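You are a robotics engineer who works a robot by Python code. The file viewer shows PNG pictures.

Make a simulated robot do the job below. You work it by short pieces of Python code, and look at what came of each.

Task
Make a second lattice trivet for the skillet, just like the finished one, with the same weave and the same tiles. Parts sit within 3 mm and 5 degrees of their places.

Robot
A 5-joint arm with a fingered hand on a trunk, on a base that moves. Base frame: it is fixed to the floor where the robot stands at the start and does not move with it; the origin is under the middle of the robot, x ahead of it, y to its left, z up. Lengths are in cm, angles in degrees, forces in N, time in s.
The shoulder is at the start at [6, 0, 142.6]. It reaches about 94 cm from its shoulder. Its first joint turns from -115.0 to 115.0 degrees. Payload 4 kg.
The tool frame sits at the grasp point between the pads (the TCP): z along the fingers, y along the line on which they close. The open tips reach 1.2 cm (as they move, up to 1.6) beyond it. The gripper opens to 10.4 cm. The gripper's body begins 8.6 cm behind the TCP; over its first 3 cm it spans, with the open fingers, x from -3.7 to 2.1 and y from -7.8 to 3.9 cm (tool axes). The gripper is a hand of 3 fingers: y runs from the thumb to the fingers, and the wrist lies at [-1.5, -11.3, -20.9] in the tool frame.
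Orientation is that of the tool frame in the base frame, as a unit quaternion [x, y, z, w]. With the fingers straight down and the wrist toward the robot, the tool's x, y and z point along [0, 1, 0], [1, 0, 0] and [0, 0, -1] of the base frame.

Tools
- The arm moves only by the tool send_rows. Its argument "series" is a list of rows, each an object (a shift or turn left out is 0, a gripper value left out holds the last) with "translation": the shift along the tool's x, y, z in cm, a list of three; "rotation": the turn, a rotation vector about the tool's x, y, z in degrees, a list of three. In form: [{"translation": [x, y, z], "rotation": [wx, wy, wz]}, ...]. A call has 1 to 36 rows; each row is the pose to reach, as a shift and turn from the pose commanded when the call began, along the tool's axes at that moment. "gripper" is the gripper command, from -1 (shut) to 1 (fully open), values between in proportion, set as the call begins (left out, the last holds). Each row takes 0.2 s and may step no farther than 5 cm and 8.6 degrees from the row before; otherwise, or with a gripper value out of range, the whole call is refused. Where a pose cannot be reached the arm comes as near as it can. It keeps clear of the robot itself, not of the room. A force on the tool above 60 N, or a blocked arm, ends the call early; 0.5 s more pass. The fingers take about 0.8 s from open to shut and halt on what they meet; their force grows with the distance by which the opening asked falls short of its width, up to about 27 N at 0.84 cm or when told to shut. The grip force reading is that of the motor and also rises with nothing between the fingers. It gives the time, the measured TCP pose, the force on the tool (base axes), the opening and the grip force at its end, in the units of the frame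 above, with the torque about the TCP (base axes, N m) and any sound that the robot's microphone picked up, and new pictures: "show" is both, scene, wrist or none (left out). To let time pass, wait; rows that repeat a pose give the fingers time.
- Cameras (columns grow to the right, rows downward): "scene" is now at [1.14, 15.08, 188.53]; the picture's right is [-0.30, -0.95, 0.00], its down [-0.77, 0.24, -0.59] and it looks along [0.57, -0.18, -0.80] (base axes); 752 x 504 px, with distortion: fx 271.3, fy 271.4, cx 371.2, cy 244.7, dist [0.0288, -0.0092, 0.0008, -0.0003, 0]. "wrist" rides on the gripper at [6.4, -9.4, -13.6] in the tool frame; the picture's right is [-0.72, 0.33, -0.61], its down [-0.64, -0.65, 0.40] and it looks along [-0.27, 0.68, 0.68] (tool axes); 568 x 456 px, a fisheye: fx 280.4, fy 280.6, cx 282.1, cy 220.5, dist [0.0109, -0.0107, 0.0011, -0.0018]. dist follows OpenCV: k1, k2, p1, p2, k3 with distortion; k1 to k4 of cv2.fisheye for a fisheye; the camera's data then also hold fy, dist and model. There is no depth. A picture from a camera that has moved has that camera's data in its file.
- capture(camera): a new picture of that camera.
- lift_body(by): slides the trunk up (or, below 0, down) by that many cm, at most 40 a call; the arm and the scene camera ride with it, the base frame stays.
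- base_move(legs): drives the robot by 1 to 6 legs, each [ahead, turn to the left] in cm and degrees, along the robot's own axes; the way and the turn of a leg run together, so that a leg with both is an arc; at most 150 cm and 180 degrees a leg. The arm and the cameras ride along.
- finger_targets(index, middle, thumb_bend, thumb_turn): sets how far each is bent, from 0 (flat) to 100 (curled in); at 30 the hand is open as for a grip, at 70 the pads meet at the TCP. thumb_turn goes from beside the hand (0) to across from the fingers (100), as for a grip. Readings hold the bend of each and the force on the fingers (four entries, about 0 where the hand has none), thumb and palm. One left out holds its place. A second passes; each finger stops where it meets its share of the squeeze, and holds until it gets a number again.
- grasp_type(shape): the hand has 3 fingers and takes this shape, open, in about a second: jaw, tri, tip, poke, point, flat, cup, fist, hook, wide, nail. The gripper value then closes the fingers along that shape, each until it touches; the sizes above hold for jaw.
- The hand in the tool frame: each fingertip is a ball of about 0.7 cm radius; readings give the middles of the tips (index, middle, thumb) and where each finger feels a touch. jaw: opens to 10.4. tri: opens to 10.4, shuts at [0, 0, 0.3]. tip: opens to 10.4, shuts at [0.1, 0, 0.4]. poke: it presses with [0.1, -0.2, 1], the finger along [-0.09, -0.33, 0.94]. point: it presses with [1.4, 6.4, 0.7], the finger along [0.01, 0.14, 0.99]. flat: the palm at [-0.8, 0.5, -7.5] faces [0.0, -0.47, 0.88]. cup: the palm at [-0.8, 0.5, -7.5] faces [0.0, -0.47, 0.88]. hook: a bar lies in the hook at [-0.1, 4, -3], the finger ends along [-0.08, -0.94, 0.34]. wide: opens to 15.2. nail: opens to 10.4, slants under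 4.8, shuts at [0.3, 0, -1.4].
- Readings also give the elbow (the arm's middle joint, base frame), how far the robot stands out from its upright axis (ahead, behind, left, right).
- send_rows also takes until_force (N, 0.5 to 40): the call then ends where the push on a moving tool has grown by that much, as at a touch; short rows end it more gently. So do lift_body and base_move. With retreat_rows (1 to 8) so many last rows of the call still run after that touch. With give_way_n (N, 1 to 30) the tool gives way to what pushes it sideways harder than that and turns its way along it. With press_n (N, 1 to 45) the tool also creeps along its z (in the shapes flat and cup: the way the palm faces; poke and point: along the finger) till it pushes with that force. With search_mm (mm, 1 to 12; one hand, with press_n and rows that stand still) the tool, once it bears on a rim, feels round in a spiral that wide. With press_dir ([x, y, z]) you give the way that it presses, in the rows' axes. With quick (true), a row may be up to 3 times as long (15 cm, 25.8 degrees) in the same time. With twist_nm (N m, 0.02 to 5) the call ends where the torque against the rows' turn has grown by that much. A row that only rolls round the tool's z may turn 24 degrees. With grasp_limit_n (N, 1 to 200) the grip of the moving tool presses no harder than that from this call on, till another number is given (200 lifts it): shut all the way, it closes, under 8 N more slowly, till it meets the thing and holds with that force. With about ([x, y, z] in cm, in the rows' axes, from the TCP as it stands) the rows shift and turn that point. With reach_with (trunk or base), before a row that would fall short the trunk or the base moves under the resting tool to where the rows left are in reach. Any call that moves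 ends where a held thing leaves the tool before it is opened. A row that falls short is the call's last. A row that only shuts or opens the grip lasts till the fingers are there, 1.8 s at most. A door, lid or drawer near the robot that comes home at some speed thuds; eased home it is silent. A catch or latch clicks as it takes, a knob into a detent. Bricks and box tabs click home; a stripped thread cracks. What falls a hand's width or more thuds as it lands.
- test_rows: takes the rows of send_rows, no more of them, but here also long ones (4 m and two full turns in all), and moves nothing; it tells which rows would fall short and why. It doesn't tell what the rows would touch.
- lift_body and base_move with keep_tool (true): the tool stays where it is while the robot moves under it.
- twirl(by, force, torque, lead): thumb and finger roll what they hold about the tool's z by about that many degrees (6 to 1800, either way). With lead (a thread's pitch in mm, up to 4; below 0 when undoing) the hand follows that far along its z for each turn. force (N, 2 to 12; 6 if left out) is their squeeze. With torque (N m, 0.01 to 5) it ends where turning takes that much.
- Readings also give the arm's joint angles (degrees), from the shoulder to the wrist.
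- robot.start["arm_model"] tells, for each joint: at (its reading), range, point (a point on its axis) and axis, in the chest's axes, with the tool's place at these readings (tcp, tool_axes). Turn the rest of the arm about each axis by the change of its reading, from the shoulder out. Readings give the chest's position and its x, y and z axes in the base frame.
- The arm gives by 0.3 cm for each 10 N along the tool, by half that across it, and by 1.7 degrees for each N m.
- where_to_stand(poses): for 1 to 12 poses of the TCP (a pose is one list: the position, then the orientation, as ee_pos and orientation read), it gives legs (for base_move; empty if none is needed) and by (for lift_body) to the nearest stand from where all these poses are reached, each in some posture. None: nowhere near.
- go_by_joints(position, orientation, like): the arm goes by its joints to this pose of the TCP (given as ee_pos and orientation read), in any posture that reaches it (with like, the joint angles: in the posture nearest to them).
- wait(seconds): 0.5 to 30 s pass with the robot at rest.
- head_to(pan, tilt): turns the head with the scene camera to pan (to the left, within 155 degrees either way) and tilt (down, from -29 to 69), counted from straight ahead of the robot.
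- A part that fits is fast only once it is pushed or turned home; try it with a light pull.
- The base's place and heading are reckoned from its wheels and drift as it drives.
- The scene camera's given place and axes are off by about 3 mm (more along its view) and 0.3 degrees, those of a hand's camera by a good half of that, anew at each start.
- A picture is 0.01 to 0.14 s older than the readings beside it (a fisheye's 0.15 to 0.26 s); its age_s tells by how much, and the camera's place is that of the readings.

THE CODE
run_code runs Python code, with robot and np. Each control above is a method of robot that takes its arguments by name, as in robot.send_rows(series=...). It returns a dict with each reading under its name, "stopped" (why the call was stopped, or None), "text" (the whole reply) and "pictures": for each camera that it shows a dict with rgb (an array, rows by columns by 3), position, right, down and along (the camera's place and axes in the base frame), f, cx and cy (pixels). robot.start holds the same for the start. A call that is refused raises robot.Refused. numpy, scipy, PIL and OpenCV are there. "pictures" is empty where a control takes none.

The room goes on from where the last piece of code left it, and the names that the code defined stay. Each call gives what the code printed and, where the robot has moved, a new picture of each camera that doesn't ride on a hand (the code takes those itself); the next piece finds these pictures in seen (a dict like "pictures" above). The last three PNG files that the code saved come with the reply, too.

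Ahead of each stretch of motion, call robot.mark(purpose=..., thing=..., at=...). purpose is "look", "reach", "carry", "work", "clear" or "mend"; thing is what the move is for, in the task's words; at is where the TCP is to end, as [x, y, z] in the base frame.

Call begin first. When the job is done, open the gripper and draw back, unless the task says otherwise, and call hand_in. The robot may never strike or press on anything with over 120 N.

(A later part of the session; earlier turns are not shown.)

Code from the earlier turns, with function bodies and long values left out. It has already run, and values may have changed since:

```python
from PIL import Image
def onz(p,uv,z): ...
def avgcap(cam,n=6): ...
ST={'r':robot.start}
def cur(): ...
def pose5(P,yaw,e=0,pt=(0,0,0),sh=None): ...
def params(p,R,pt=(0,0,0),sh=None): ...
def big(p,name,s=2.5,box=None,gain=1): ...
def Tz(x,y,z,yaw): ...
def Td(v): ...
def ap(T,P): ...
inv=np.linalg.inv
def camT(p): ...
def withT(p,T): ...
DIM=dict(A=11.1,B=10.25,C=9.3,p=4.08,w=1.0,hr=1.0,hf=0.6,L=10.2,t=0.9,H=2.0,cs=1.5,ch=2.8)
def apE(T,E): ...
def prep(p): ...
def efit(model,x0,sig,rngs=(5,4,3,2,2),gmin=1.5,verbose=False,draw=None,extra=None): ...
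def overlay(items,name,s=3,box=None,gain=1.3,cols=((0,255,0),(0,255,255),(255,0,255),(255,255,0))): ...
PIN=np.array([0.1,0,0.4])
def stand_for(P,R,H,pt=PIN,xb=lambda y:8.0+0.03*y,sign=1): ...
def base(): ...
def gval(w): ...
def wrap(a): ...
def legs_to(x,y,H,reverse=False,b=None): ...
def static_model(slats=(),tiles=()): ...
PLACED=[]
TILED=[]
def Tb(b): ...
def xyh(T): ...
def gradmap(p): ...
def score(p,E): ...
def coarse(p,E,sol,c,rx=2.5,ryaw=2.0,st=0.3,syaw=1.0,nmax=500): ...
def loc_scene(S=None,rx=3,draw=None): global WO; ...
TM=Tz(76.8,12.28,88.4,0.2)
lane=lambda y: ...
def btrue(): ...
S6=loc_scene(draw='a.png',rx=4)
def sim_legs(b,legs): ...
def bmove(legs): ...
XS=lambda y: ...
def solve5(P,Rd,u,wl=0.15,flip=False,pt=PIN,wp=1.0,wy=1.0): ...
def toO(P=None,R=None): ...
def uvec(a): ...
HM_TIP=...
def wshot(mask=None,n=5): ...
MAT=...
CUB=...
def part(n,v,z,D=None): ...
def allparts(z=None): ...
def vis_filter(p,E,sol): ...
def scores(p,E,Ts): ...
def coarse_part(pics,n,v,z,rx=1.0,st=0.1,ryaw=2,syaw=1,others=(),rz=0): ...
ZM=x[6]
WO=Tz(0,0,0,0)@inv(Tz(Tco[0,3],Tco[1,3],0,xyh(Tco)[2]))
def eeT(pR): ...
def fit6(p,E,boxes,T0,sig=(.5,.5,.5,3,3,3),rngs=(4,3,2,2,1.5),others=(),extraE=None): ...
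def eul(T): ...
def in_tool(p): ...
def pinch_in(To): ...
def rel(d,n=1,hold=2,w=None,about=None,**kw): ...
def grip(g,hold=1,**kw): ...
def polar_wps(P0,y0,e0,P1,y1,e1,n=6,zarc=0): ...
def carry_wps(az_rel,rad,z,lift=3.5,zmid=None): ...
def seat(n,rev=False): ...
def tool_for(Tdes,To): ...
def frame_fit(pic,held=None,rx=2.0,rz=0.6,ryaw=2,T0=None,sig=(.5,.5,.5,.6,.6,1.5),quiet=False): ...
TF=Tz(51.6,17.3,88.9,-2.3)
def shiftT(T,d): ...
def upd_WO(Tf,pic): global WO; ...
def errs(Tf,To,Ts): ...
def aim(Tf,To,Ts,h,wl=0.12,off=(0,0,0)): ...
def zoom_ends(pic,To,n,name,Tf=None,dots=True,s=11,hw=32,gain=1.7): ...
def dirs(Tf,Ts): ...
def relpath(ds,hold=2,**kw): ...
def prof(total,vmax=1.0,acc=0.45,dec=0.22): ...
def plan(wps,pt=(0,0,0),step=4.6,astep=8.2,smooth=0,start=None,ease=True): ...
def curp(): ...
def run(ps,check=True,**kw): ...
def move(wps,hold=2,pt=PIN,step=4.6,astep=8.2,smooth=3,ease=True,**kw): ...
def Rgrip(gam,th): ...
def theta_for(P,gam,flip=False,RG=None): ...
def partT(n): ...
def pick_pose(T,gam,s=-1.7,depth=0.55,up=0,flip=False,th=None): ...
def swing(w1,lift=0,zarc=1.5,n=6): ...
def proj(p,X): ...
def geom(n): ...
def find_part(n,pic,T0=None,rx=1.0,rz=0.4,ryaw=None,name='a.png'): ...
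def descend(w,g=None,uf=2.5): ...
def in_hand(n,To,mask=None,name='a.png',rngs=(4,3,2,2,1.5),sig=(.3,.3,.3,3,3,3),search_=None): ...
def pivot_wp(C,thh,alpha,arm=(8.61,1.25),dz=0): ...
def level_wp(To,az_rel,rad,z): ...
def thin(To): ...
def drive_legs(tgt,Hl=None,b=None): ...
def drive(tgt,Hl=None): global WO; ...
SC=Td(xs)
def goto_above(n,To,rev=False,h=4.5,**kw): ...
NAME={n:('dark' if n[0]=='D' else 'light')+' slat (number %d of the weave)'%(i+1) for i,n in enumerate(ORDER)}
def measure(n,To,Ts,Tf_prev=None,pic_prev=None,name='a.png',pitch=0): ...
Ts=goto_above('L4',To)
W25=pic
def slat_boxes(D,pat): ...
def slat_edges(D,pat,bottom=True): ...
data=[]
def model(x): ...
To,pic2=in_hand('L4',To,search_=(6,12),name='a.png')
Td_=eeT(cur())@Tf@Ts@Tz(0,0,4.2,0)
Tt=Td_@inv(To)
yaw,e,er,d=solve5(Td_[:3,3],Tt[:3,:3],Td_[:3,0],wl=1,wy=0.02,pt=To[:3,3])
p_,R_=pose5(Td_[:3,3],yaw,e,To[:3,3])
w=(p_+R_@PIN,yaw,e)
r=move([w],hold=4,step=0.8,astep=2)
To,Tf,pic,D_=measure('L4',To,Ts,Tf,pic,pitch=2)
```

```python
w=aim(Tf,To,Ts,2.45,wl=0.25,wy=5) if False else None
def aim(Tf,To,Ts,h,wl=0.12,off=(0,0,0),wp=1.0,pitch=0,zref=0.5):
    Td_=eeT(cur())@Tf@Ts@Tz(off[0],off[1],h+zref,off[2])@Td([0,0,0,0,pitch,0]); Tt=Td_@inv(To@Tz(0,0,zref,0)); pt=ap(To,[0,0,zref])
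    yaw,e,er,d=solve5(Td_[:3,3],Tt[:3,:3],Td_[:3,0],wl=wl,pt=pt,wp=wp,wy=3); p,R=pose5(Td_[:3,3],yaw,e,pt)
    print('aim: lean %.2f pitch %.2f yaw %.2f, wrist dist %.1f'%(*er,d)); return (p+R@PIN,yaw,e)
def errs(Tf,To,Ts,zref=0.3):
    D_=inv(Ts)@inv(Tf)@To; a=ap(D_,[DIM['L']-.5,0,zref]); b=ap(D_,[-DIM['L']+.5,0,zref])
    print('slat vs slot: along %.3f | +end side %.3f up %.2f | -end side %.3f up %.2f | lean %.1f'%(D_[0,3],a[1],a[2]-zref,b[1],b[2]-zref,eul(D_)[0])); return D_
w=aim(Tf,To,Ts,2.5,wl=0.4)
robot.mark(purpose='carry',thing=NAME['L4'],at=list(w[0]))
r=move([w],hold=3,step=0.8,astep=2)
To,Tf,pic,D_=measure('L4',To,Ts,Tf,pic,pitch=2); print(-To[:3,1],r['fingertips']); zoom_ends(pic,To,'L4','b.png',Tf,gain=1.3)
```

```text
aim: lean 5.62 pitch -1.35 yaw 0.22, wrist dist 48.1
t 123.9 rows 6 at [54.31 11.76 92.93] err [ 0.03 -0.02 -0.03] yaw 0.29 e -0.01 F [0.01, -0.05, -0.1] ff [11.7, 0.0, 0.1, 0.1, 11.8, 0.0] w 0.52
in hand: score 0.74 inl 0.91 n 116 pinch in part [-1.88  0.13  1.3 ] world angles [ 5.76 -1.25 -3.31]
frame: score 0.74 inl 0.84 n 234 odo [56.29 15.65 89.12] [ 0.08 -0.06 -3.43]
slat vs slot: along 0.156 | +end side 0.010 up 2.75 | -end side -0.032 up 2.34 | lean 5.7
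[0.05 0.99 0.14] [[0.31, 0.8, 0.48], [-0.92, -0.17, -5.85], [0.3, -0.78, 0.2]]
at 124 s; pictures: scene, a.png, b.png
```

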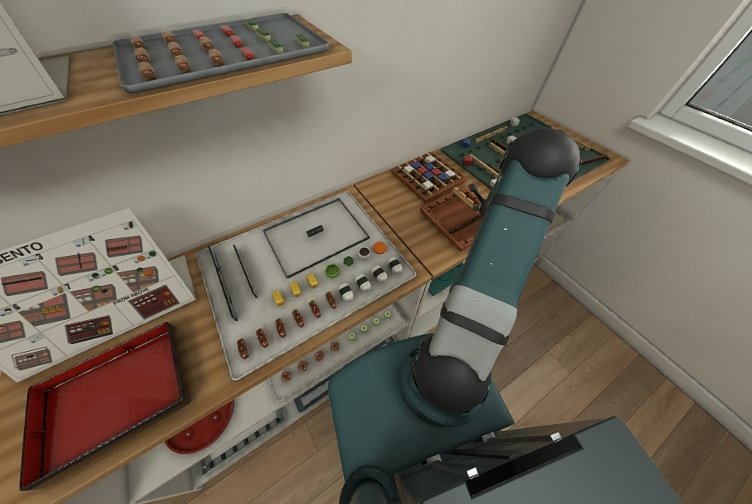

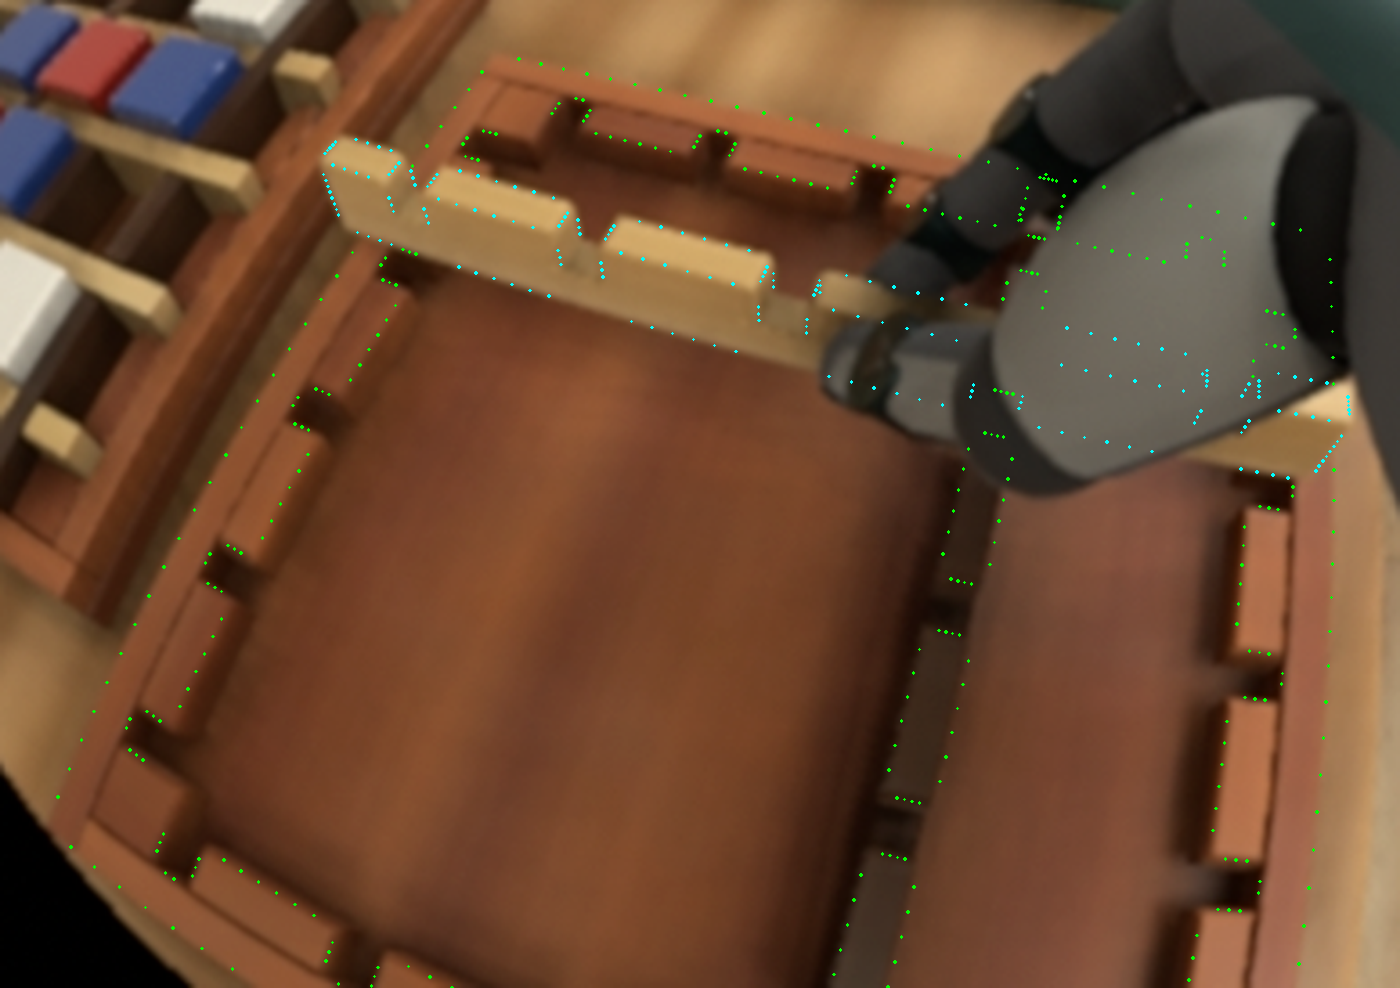

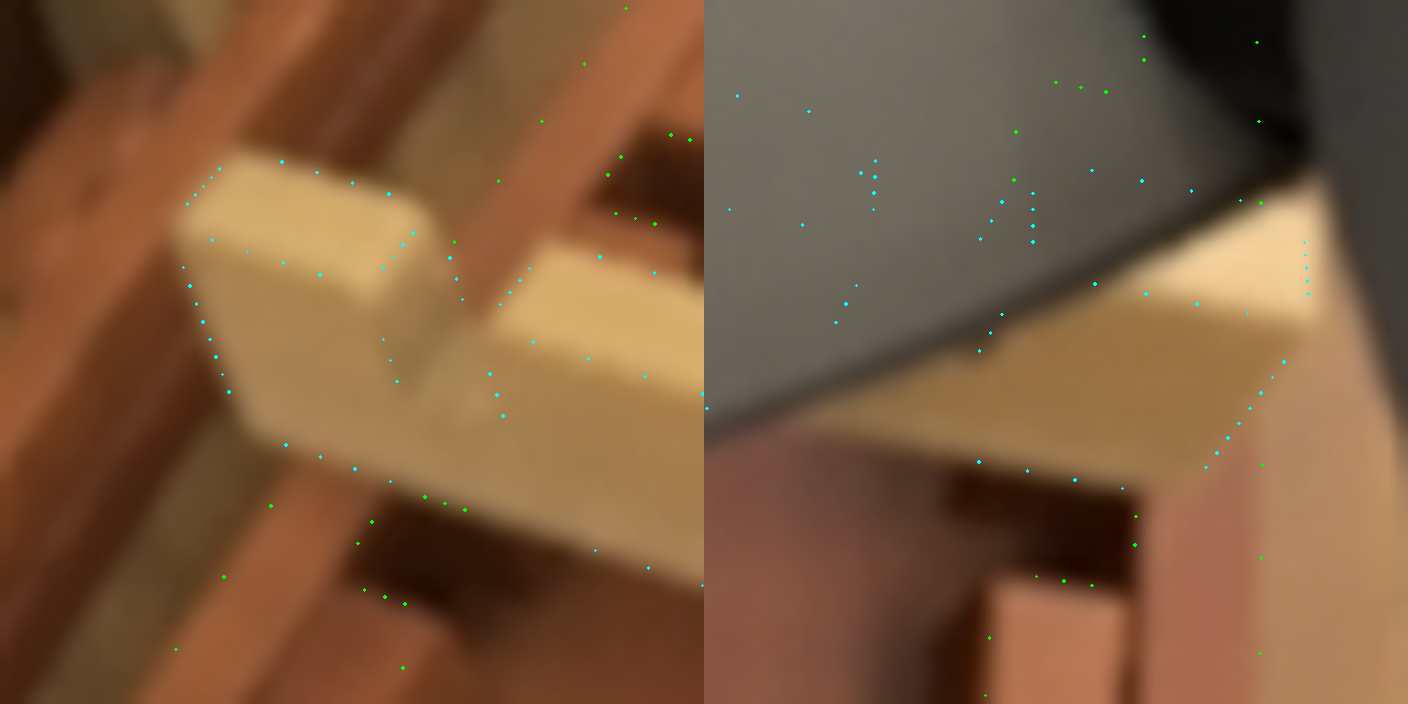

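```python
def lower(Tf,Ts,D_,h1,along=0.0,side=0.0,uf=2.5,dz=0.22,hold=2,zref=0.3):
    Rs=dirs(Tf,Ts); c=ap(D_,[0,0,zref]); d=np.array([along-D_[0,3],side-c[1],0]); H_=D_[2,3]-h1; n=max(1,int(np.ceil(H_/dz)))
    pre=[d*.6,d] if np.linalg.norm(d)>0.04 else []
    return relpath([Rs@v for v in pre+[d+[0,0,-H_*k/n] for k in range(1,n+1)]],hold=hold,until_force=uf)
r=lower(Tf,Ts,D_,0.45,along=0.02,side=-0.03)
To,Tf,pic,D_=measure('L4',To,Ts,Tf,pic,pitch=3); print(-To[:3,1],r['fingertips']); zoom_ends(pic,To,'L4','b.png',Tf,gain=1.3,dots=False)
```

```text
STOPPED stopped in row 12: the force on the tool changed by as much as was asked; the commanded pose now lies on the row's line, as far along as the tool got
t 126.8 moved [-0.22  0.04 -1.48] z 91.45 F [0.2, 0.4, 1.4] ff [11.9, 0.0, 0.0, 0.1, 12.2, 0.1] w 0.46
in hand: score 0.73 inl 0.88 n 116 pinch in part [-1.9   0.1   1.28] world angles [ 5.64 -0.73 -7.17]
frame: score 0.72 inl 0.85 n 217 odo [56.26 15.69 89.1 ] [ 0.09 -0.16 -3.42]
slat vs slot: along -0.036 | +end side -0.763 up 1.19 | -end side 0.554 up 1.07 | lean 5.5
[-0.01  0.99  0.1 ] [[0.31, 0.8, 0.48], [-0.92, -0.17, -5.85], [0.31, -0.78, 0.28]]
at 127 s; pictures: scene, a.png, b.png
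```

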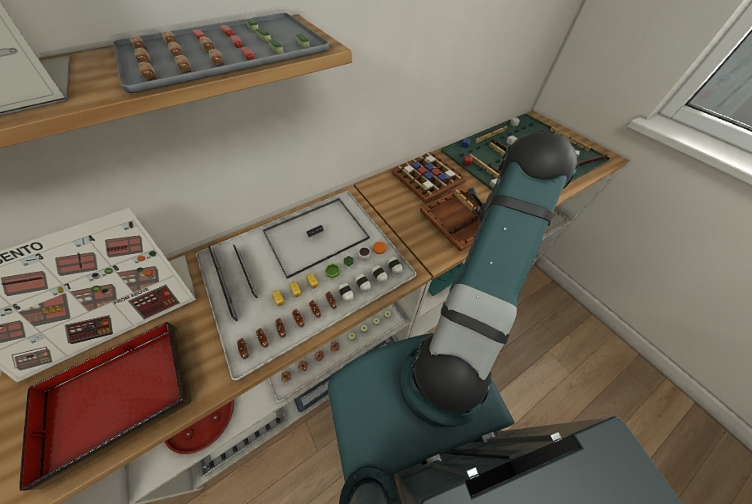

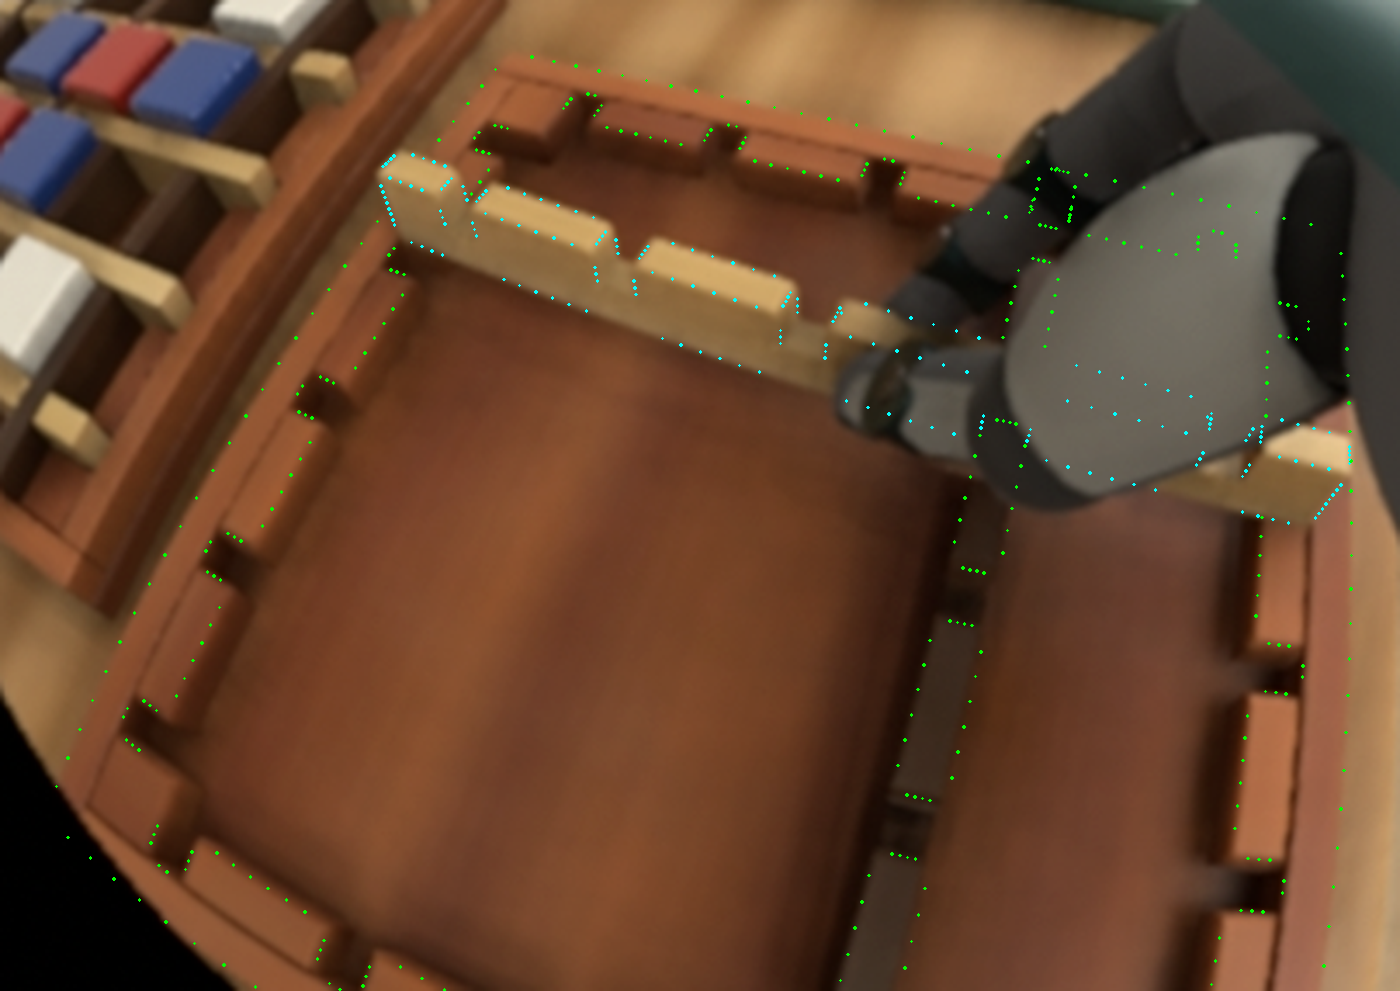

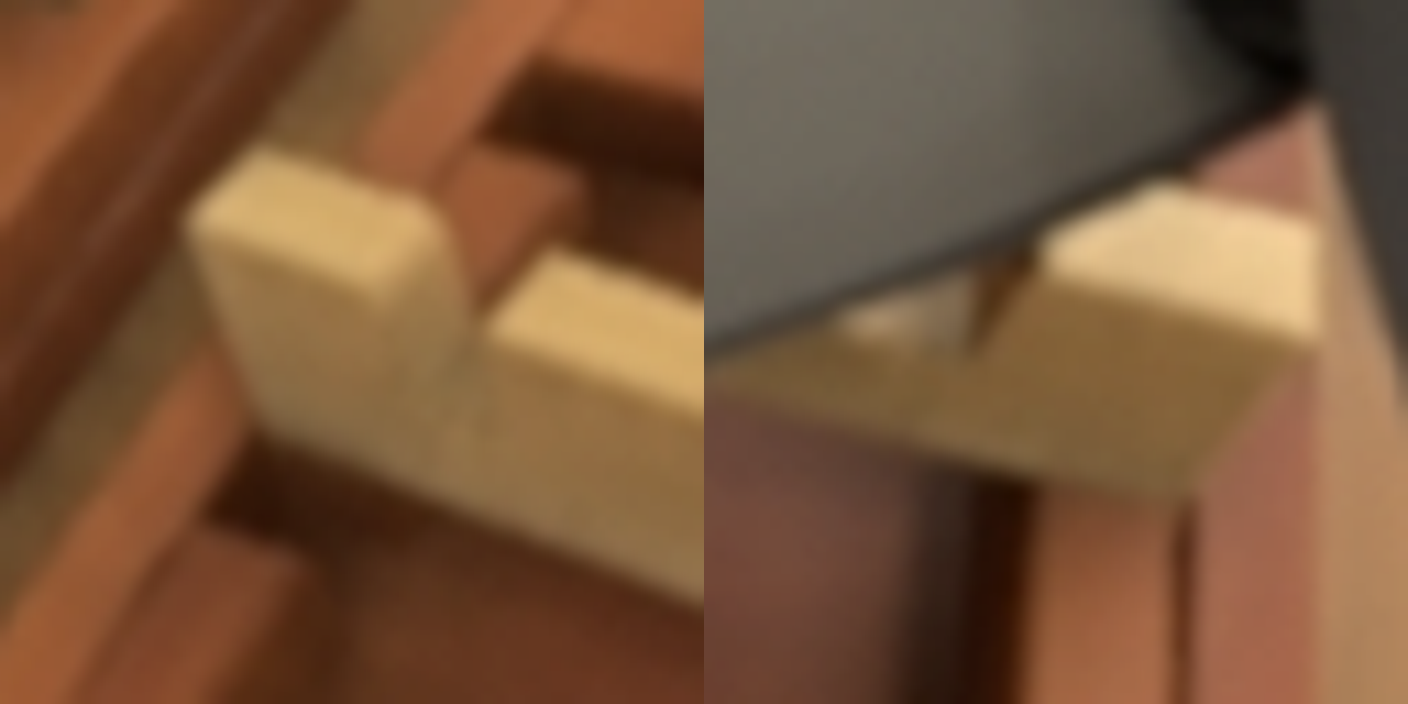

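```python
w=aim(Tf,To,Ts,1.85,pitch=2.5,wl=0.1,off=(0.02,-0.02,0))
P,yaw,e,_,_=params(*cur(),PIN)
robot.mark(purpose='mend',thing=NAME['L4'],at=list(w[0]))
r=move([(P+[0,0,0.35],yaw,e),w],hold=3,step=0.5,astep=2,smooth=0.2)
To,Tf,pic,D_=measure('L4',To,Ts,Tf,pic,pitch=3); print(-To[:3,1],r['fingertips'])
```

```text
aim: lean 1.81 pitch -0.03 yaw 0.00, wrist dist 48.1
t 128.9 rows 7 at [54.2  11.77 92.23] err [ 0.01 -0.04 -0.04] yaw -0.78 e -0.32 F [0.1, 0.09, 0.01] ff [12.2, 0.0, 0.1, 0.0, 12.0, 0.0] w 0.46
in hand: score 0.74 inl 0.90 n 116 pinch in part [-1.88  0.09  1.31] world angles [ 1.65  1.98 -3.03]
frame: score 0.74 inl 0.77 n 240 odo [56.33 15.64 89.16] [ 0.17 -0.03 -3.67]
slat vs slot: along -0.048 | +end side 0.087 up 1.36 | -end side -0.133 up 2.04 | lean 1.4
[0.01 1.   0.1 ] [[0.31, 0.8, 0.48], [-0.92, -0.17, -5.85], [0.31, -0.78, 0.28]]
at 129 s; pictures: scene, a.png
```

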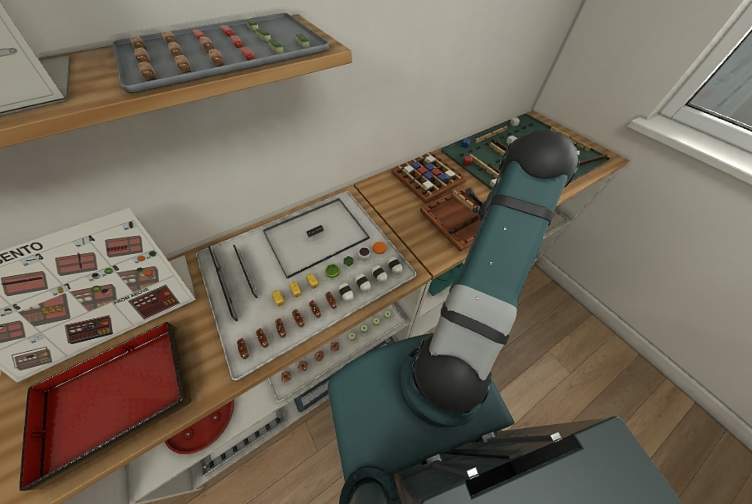

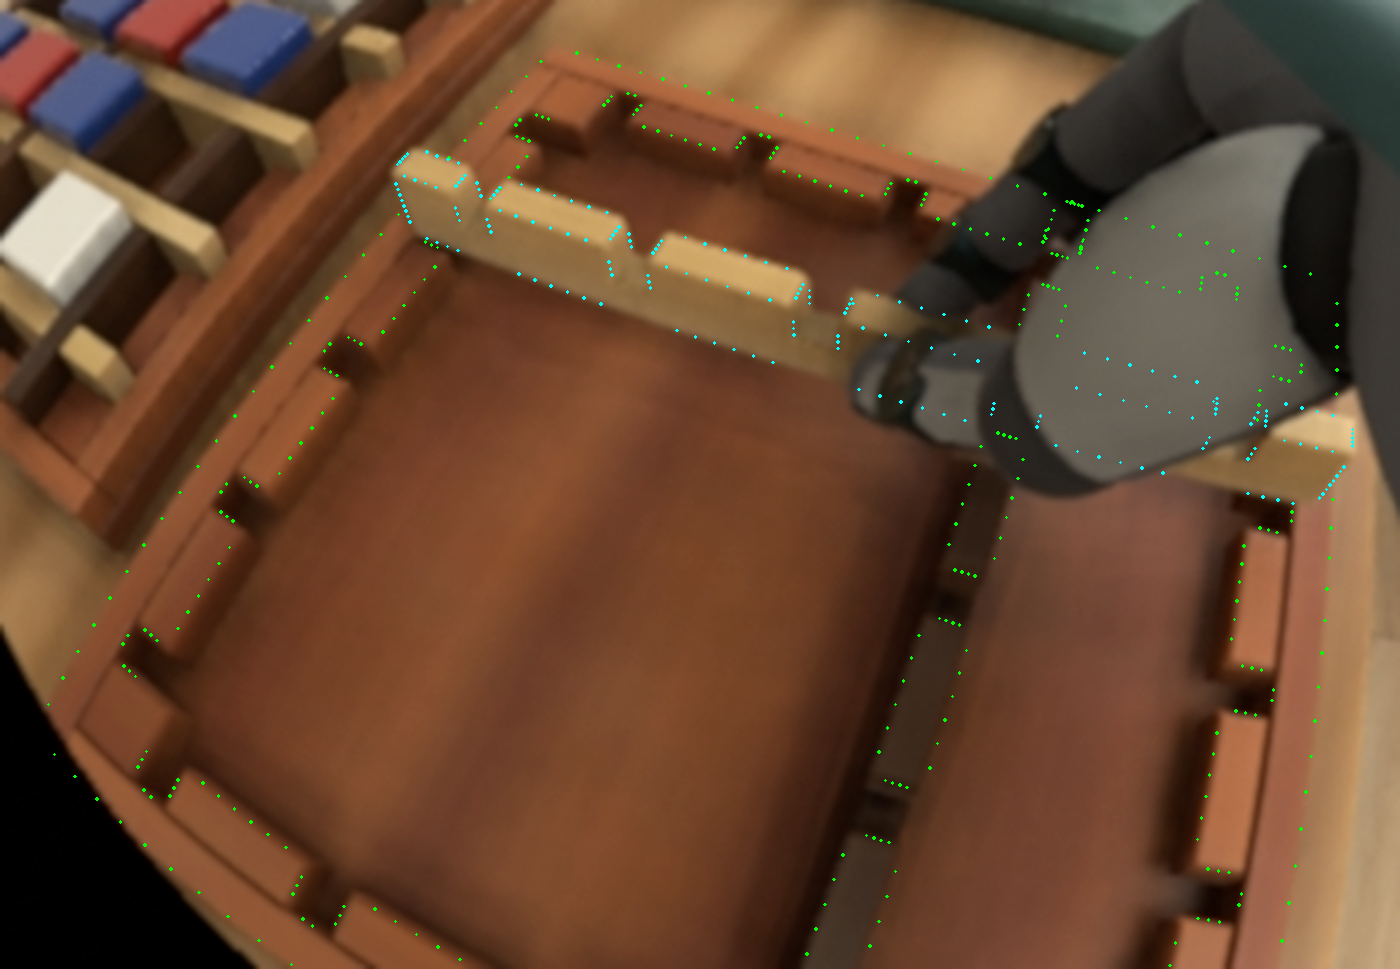

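```python
Rs=dirs(Tf,Ts)
robot.mark(purpose='carry',thing=NAME['L4'],at=list(params(*cur(),PIN)[0]+[0,0,-0.7]))
r=relpath([Rs@v for v in ([.04,-.1,0],[.04,-.1,-.1],[.04,-.1,-.3],[.04,-.1,-.5],[.04,-.1,-.68],[.04,-.1,-.68],[.04,.03,-.68])],until_force=2.5)
To,Tf,pic,D_=measure('L4',To,Ts,Tf,pic,pitch=3); print(-To[:3,1],r['fingertips'])
```

```text
t 130.9 moved [-0.04  0.03 -0.73] z 91.50 F [0.48, -0.02, -0.36] ff [12.1, 0.0, 0.0, 0.0, 12.2, 0.0] w 0.46
in hand: score 0.72 inl 0.91 n 117 pinch in part [-1.89  0.11  1.33] world angles [ 1.19  1.81 -3.38]
frame: score 0.75 inl 0.79 n 224 odo [56.26 15.61 89.14] [ 0.23 -0.12 -3.63]
slat vs slot: along -0.019 | +end side 0.047 up 0.67 | -end side -0.029 up 1.34 | lean 0.9
[0.01 1.   0.09] [[0.31, 0.8, 0.48], [-0.92, -0.17, -5.85], [0.31, -0.78, 0.28]]
at 131 s; pictures: scene, a.png
```

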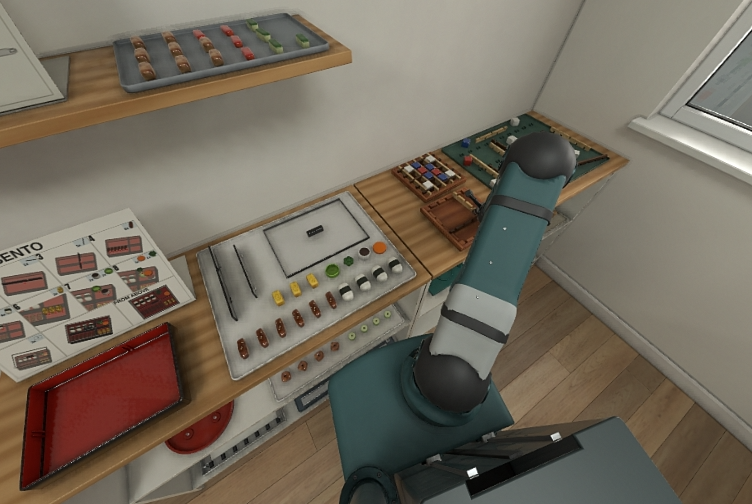

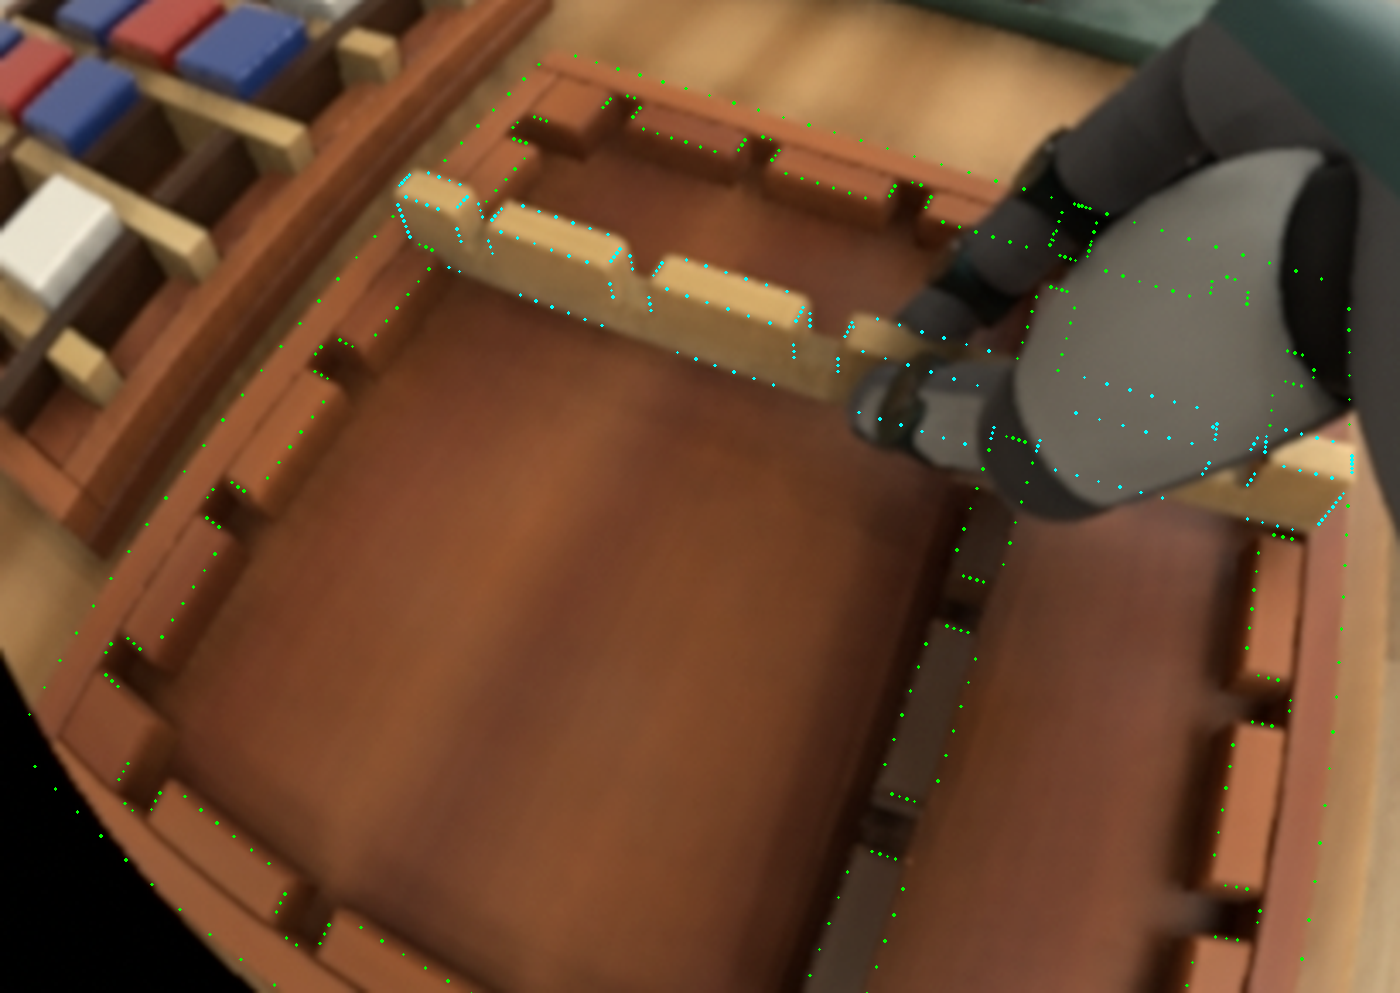

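```python
Rs=dirs(Tf,Ts)
r=relpath([Rs@[0,0,-z] for z in (.2,.4,.6,.8,.95)],until_force=2.5)
To,Tf,pic,D_=measure('L4',To,Ts,Tf,pic,pitch=3); print(-To[:3,1],r['fingertips'],r.get('touch'))
```

```text
t 132.5 moved [ 0.13 -0.13 -0.86] z 90.64 F [-0.18, 0.16, 0.59] ff [11.9, 0.1, 0.0, 0.1, 12.3, 0.0] w 0.46
in hand: score 0.66 inl 0.89 n 118 pinch in part [-1.87  0.05  1.25] world angles [ 0.57  0.7  -3.57]
frame: score 0.73 inl 0.74 n 223 odo [56.32 15.55 89.19] [ 0.16 -0.05 -3.58]
slat vs slot: along 0.074 | +end side -0.022 up 0.07 | -end side -0.019 up 0.33 | lean 0.4
[0.01 1.   0.08] [[0.31, 0.8, 0.48], [-0.92, -0.17, -5.85], [0.31, -0.78, 0.28]] [[0.31, 0.6, 0.29], None, [0.29, -0.23, 0.26]]
at 133 s; pictures: scene, a.png
```

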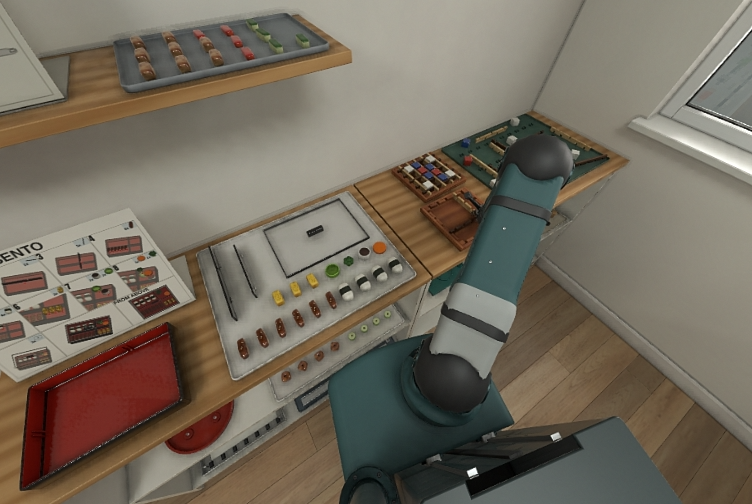

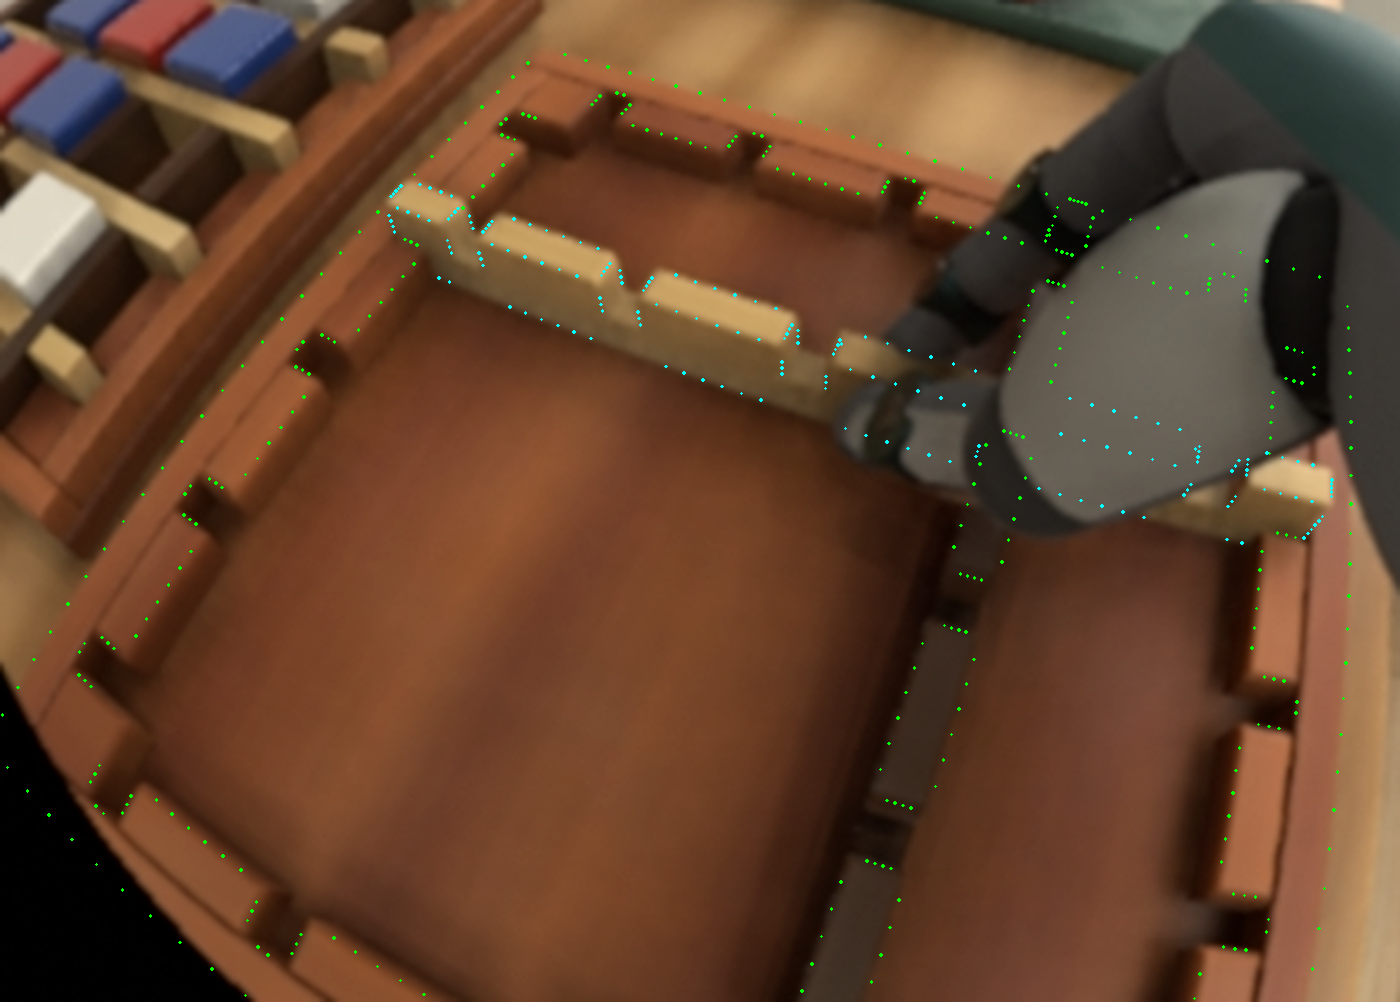

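```python
def release(n,Ts,up=5.5,g=1.75):
    P,yaw,e,az,d=params(*cur(),PIN)
    robot.mark(purpose='clear',thing=NAME[n],at=list(P+[0,0,up]))
    grip(gval(g)); move([(P+[0,0,up],yaw,e)],hold=1)
    pic=wshot(HM_TIP); Tf,mf=frame_fit(pic,(inv(eeT(cur()))@inv(WO)@TF@Ts,geom(n)[1]),rx=0.6,rz=0.3,ryaw=0); upd_WO(Tf,pic)
    To,info,m=fit6(in_tool(pic),*geom(n),Tf@Ts,rngs=(3,2,2,1.5),sig=(.2,.2,.2,1.5,1,1),others=mf[0][2][:-1]); print('seated inl %.2f'%info['inl'],end=' '); errs(Tf,To,Ts); overlay(mf+m,'a.png')
    PLACED.append(n); MAT.pop(n,None)
upd_WO(Tf,pic)
release('L4',Ts)
def pick_stand(n,gam,th,H=-15,s=-1.8,xb=XS):
    v=MAT[n]; g=v[2]+90; g=g+180*np.round((gam-g)/180); P=np.r_[v[:2],ZM+1.35]+uvec(g+90)*s
    st=stand_for(P,Rgrip(g,th),H,xb=xb); print(n,'stand',st); return np.r_[st[0],H]
tgt=pick_stand('D4',-90,32)
```

```text
base true [  9.06  69.94 -16.82] frame z 89.19
t 133.8 None w 1.85 gf 0.0 ff [0.0, 0.0, 0.0, 0.0, 0.1, 0.1] tips [[0.15, 1.62, 0.41], [-0.92, -0.39, -4.79], [0.05, -1.68, 0.32]] F [0.09, -0.18, 0.22]
t 135.1 rows 4 at [54.2 11.9 96.2] err [-0.09  0.23  0.06] yaw 0.02 e -0.00 F [0.4, -0.9, 0.6] ff [0.0, 0.1, 0.1, 0.1, 0.0, 0.0] w 1.8
frame: score 0.74 inl 0.84 n 264 odo [56.32 15.66 89.38] [ 0.1  -0.12 -3.55]
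base true [  9.09  69.85 -16.85] frame z 89.38
seated inl 0.93 slat vs slot: along 0.037 | +end side -0.015 up 0.08 | -end side -0.002 up 0.03 | lean 0.3
D4 stand (array([ 8.87, 50.72]), np.float64(-60.43752863020386), np.float64(56.64381744371207), np.float64(106.92866297304917))
at 135 s; pictures: scene, a.png
```

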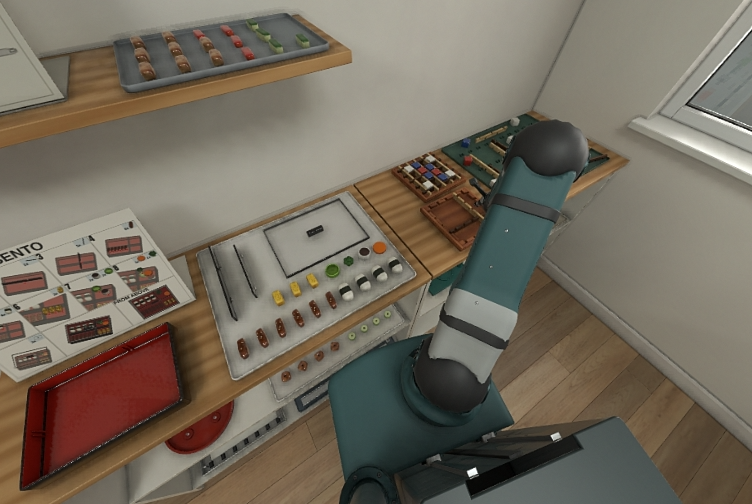

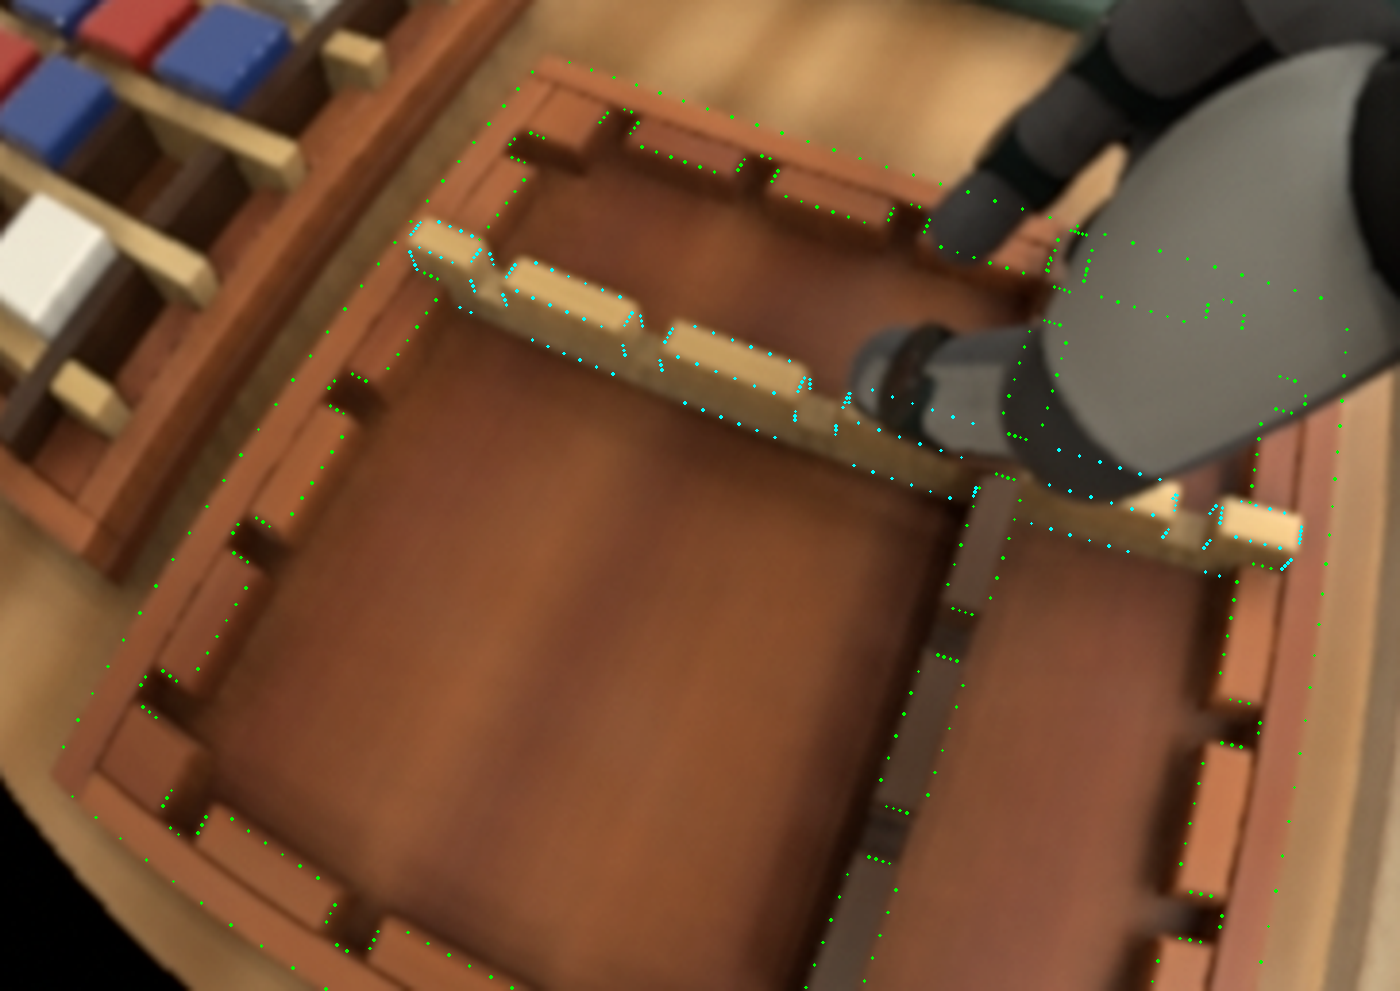

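```python
def drive(tgt,Hl=None,loc=True,draw=None):
    global WO
    legs=drive_legs(np.array(tgt,float),Hl); b0=btrue(); r=bmove(legs)
    if r['stopped']: raise Exception('base stopped')
    pl=sim_legs(b0,legs); od=btrue(); dh=wrap(pl[2]-b0[2])
    est=np.r_[.7*pl[:2]+.3*od[:2],.5*(od[2]+0.02*dh)+.5*pl[2]]; WO=Tb(est)@inv(Tb(base()))
    if loc: loc_all(draw=draw)
    return r
def loc_all(S=None,draw=None,rx=3.2):
    global WO
    S=S or avgcap('scene',5); prep(S); gradmap(S); E,sol=static_model(PLACED,TILED); E=E[::3]
    if MAT or CUB:
        E2,s2=allparts(); E=np.vstack([E,E2[::2]]); sol=sol+s2
    p=withT(S,WO@camT(S)@SC); Ev=vis_filter(p,E,sol); Ev=Ev[::max(1,len(Ev)//700)]; b=btrue()
    G=[(dx,dy,yw) for dx in np.arange(-rx,rx+.01,.4) for dy in np.arange(-rx,rx+.01,.4) for yw in np.arange(-3,3.01,.4)]
    Ts=np.array([Tz(b[0]+dx,b[1]+dy,0,yw)@Tz(-b[0],-b[1],0,0) for dx,dy,yw in G]); s=np.concatenate([scores(p,Ev,Ts[i:i+800]) for i in range(0,len(Ts),800)])
    W1_=inv(Ts[int(s.argmax())])@WO
    f=lambda x:Tz(64+x[0],x[1],x[3],x[2])@Tz(-64,0,0,0)@W1_
    x,info=efit(lambda x:[(withT(S,f(x)@camT(S)@SC),E,sol)],np.zeros(4),[.5,.5,.5,.2],rngs=(1.5,1.5))
    x[3]=0; WO=f(x); print('loc score %.2f inl %.2f'%(s.max(),info['inl']),'base true',btrue())
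    if draw: overlay([(withT(S,WO@camT(S)@SC),E,sol)],draw)
print('counter',onz(withT(S6,camT(S6)),[(75,60),(0,290)],90))
robot.mark(purpose='reach',thing=NAME['D4'],at=list(partT('D4')[:3,3]))
r=drive(tgt,draw='b.png')
w=pick_pose(partT('D4'),-90,s=-1.9,up=5)
robot.mark(purpose='reach',thing=NAME['D4'],at=list(w[0]))
r=move(swing(w,zarc=0.5,n=3),hold=3)
pic=wshot(HM_TIP); T=find_part('D4',pic)
```

```text
counter [[-68.77 307.28  90.  ]
 [-81.48 121.1   90.  ]]
legs [[-7.1, -75.0], [18.8, 0.0], [7.7, 76.8]] stopped None plan [  8.87  50.72 -15.  ] odo [ 10.18  50.59 -13.55]
loc score 0.29 inl 0.77 base true [  9.69  50.49 -13.3 ]
theta 31.2 (free 31.2) lean 0.0 wrist dist 56.6 [ 58.32 -14.42  89.77]
t 145.2 rows 6 at [ 58.36 -14.35  94.82] err [0.05 0.07 0.05] yaw 0.19 e 0.45 F [0.21, -0.16, -0.1] ff [0.0, 0.0, 0.0, 0.1, 0.0, 0.1] w 1.8
D4 score 0.54 inl 0.80 n 127 [ 60.39 -14.46  88.26] [ -0.04   0.09 176.81] moved [-0.18 -0.07 -0.1 ]
at 145 s; pictures: scene, b.png, a.png
```

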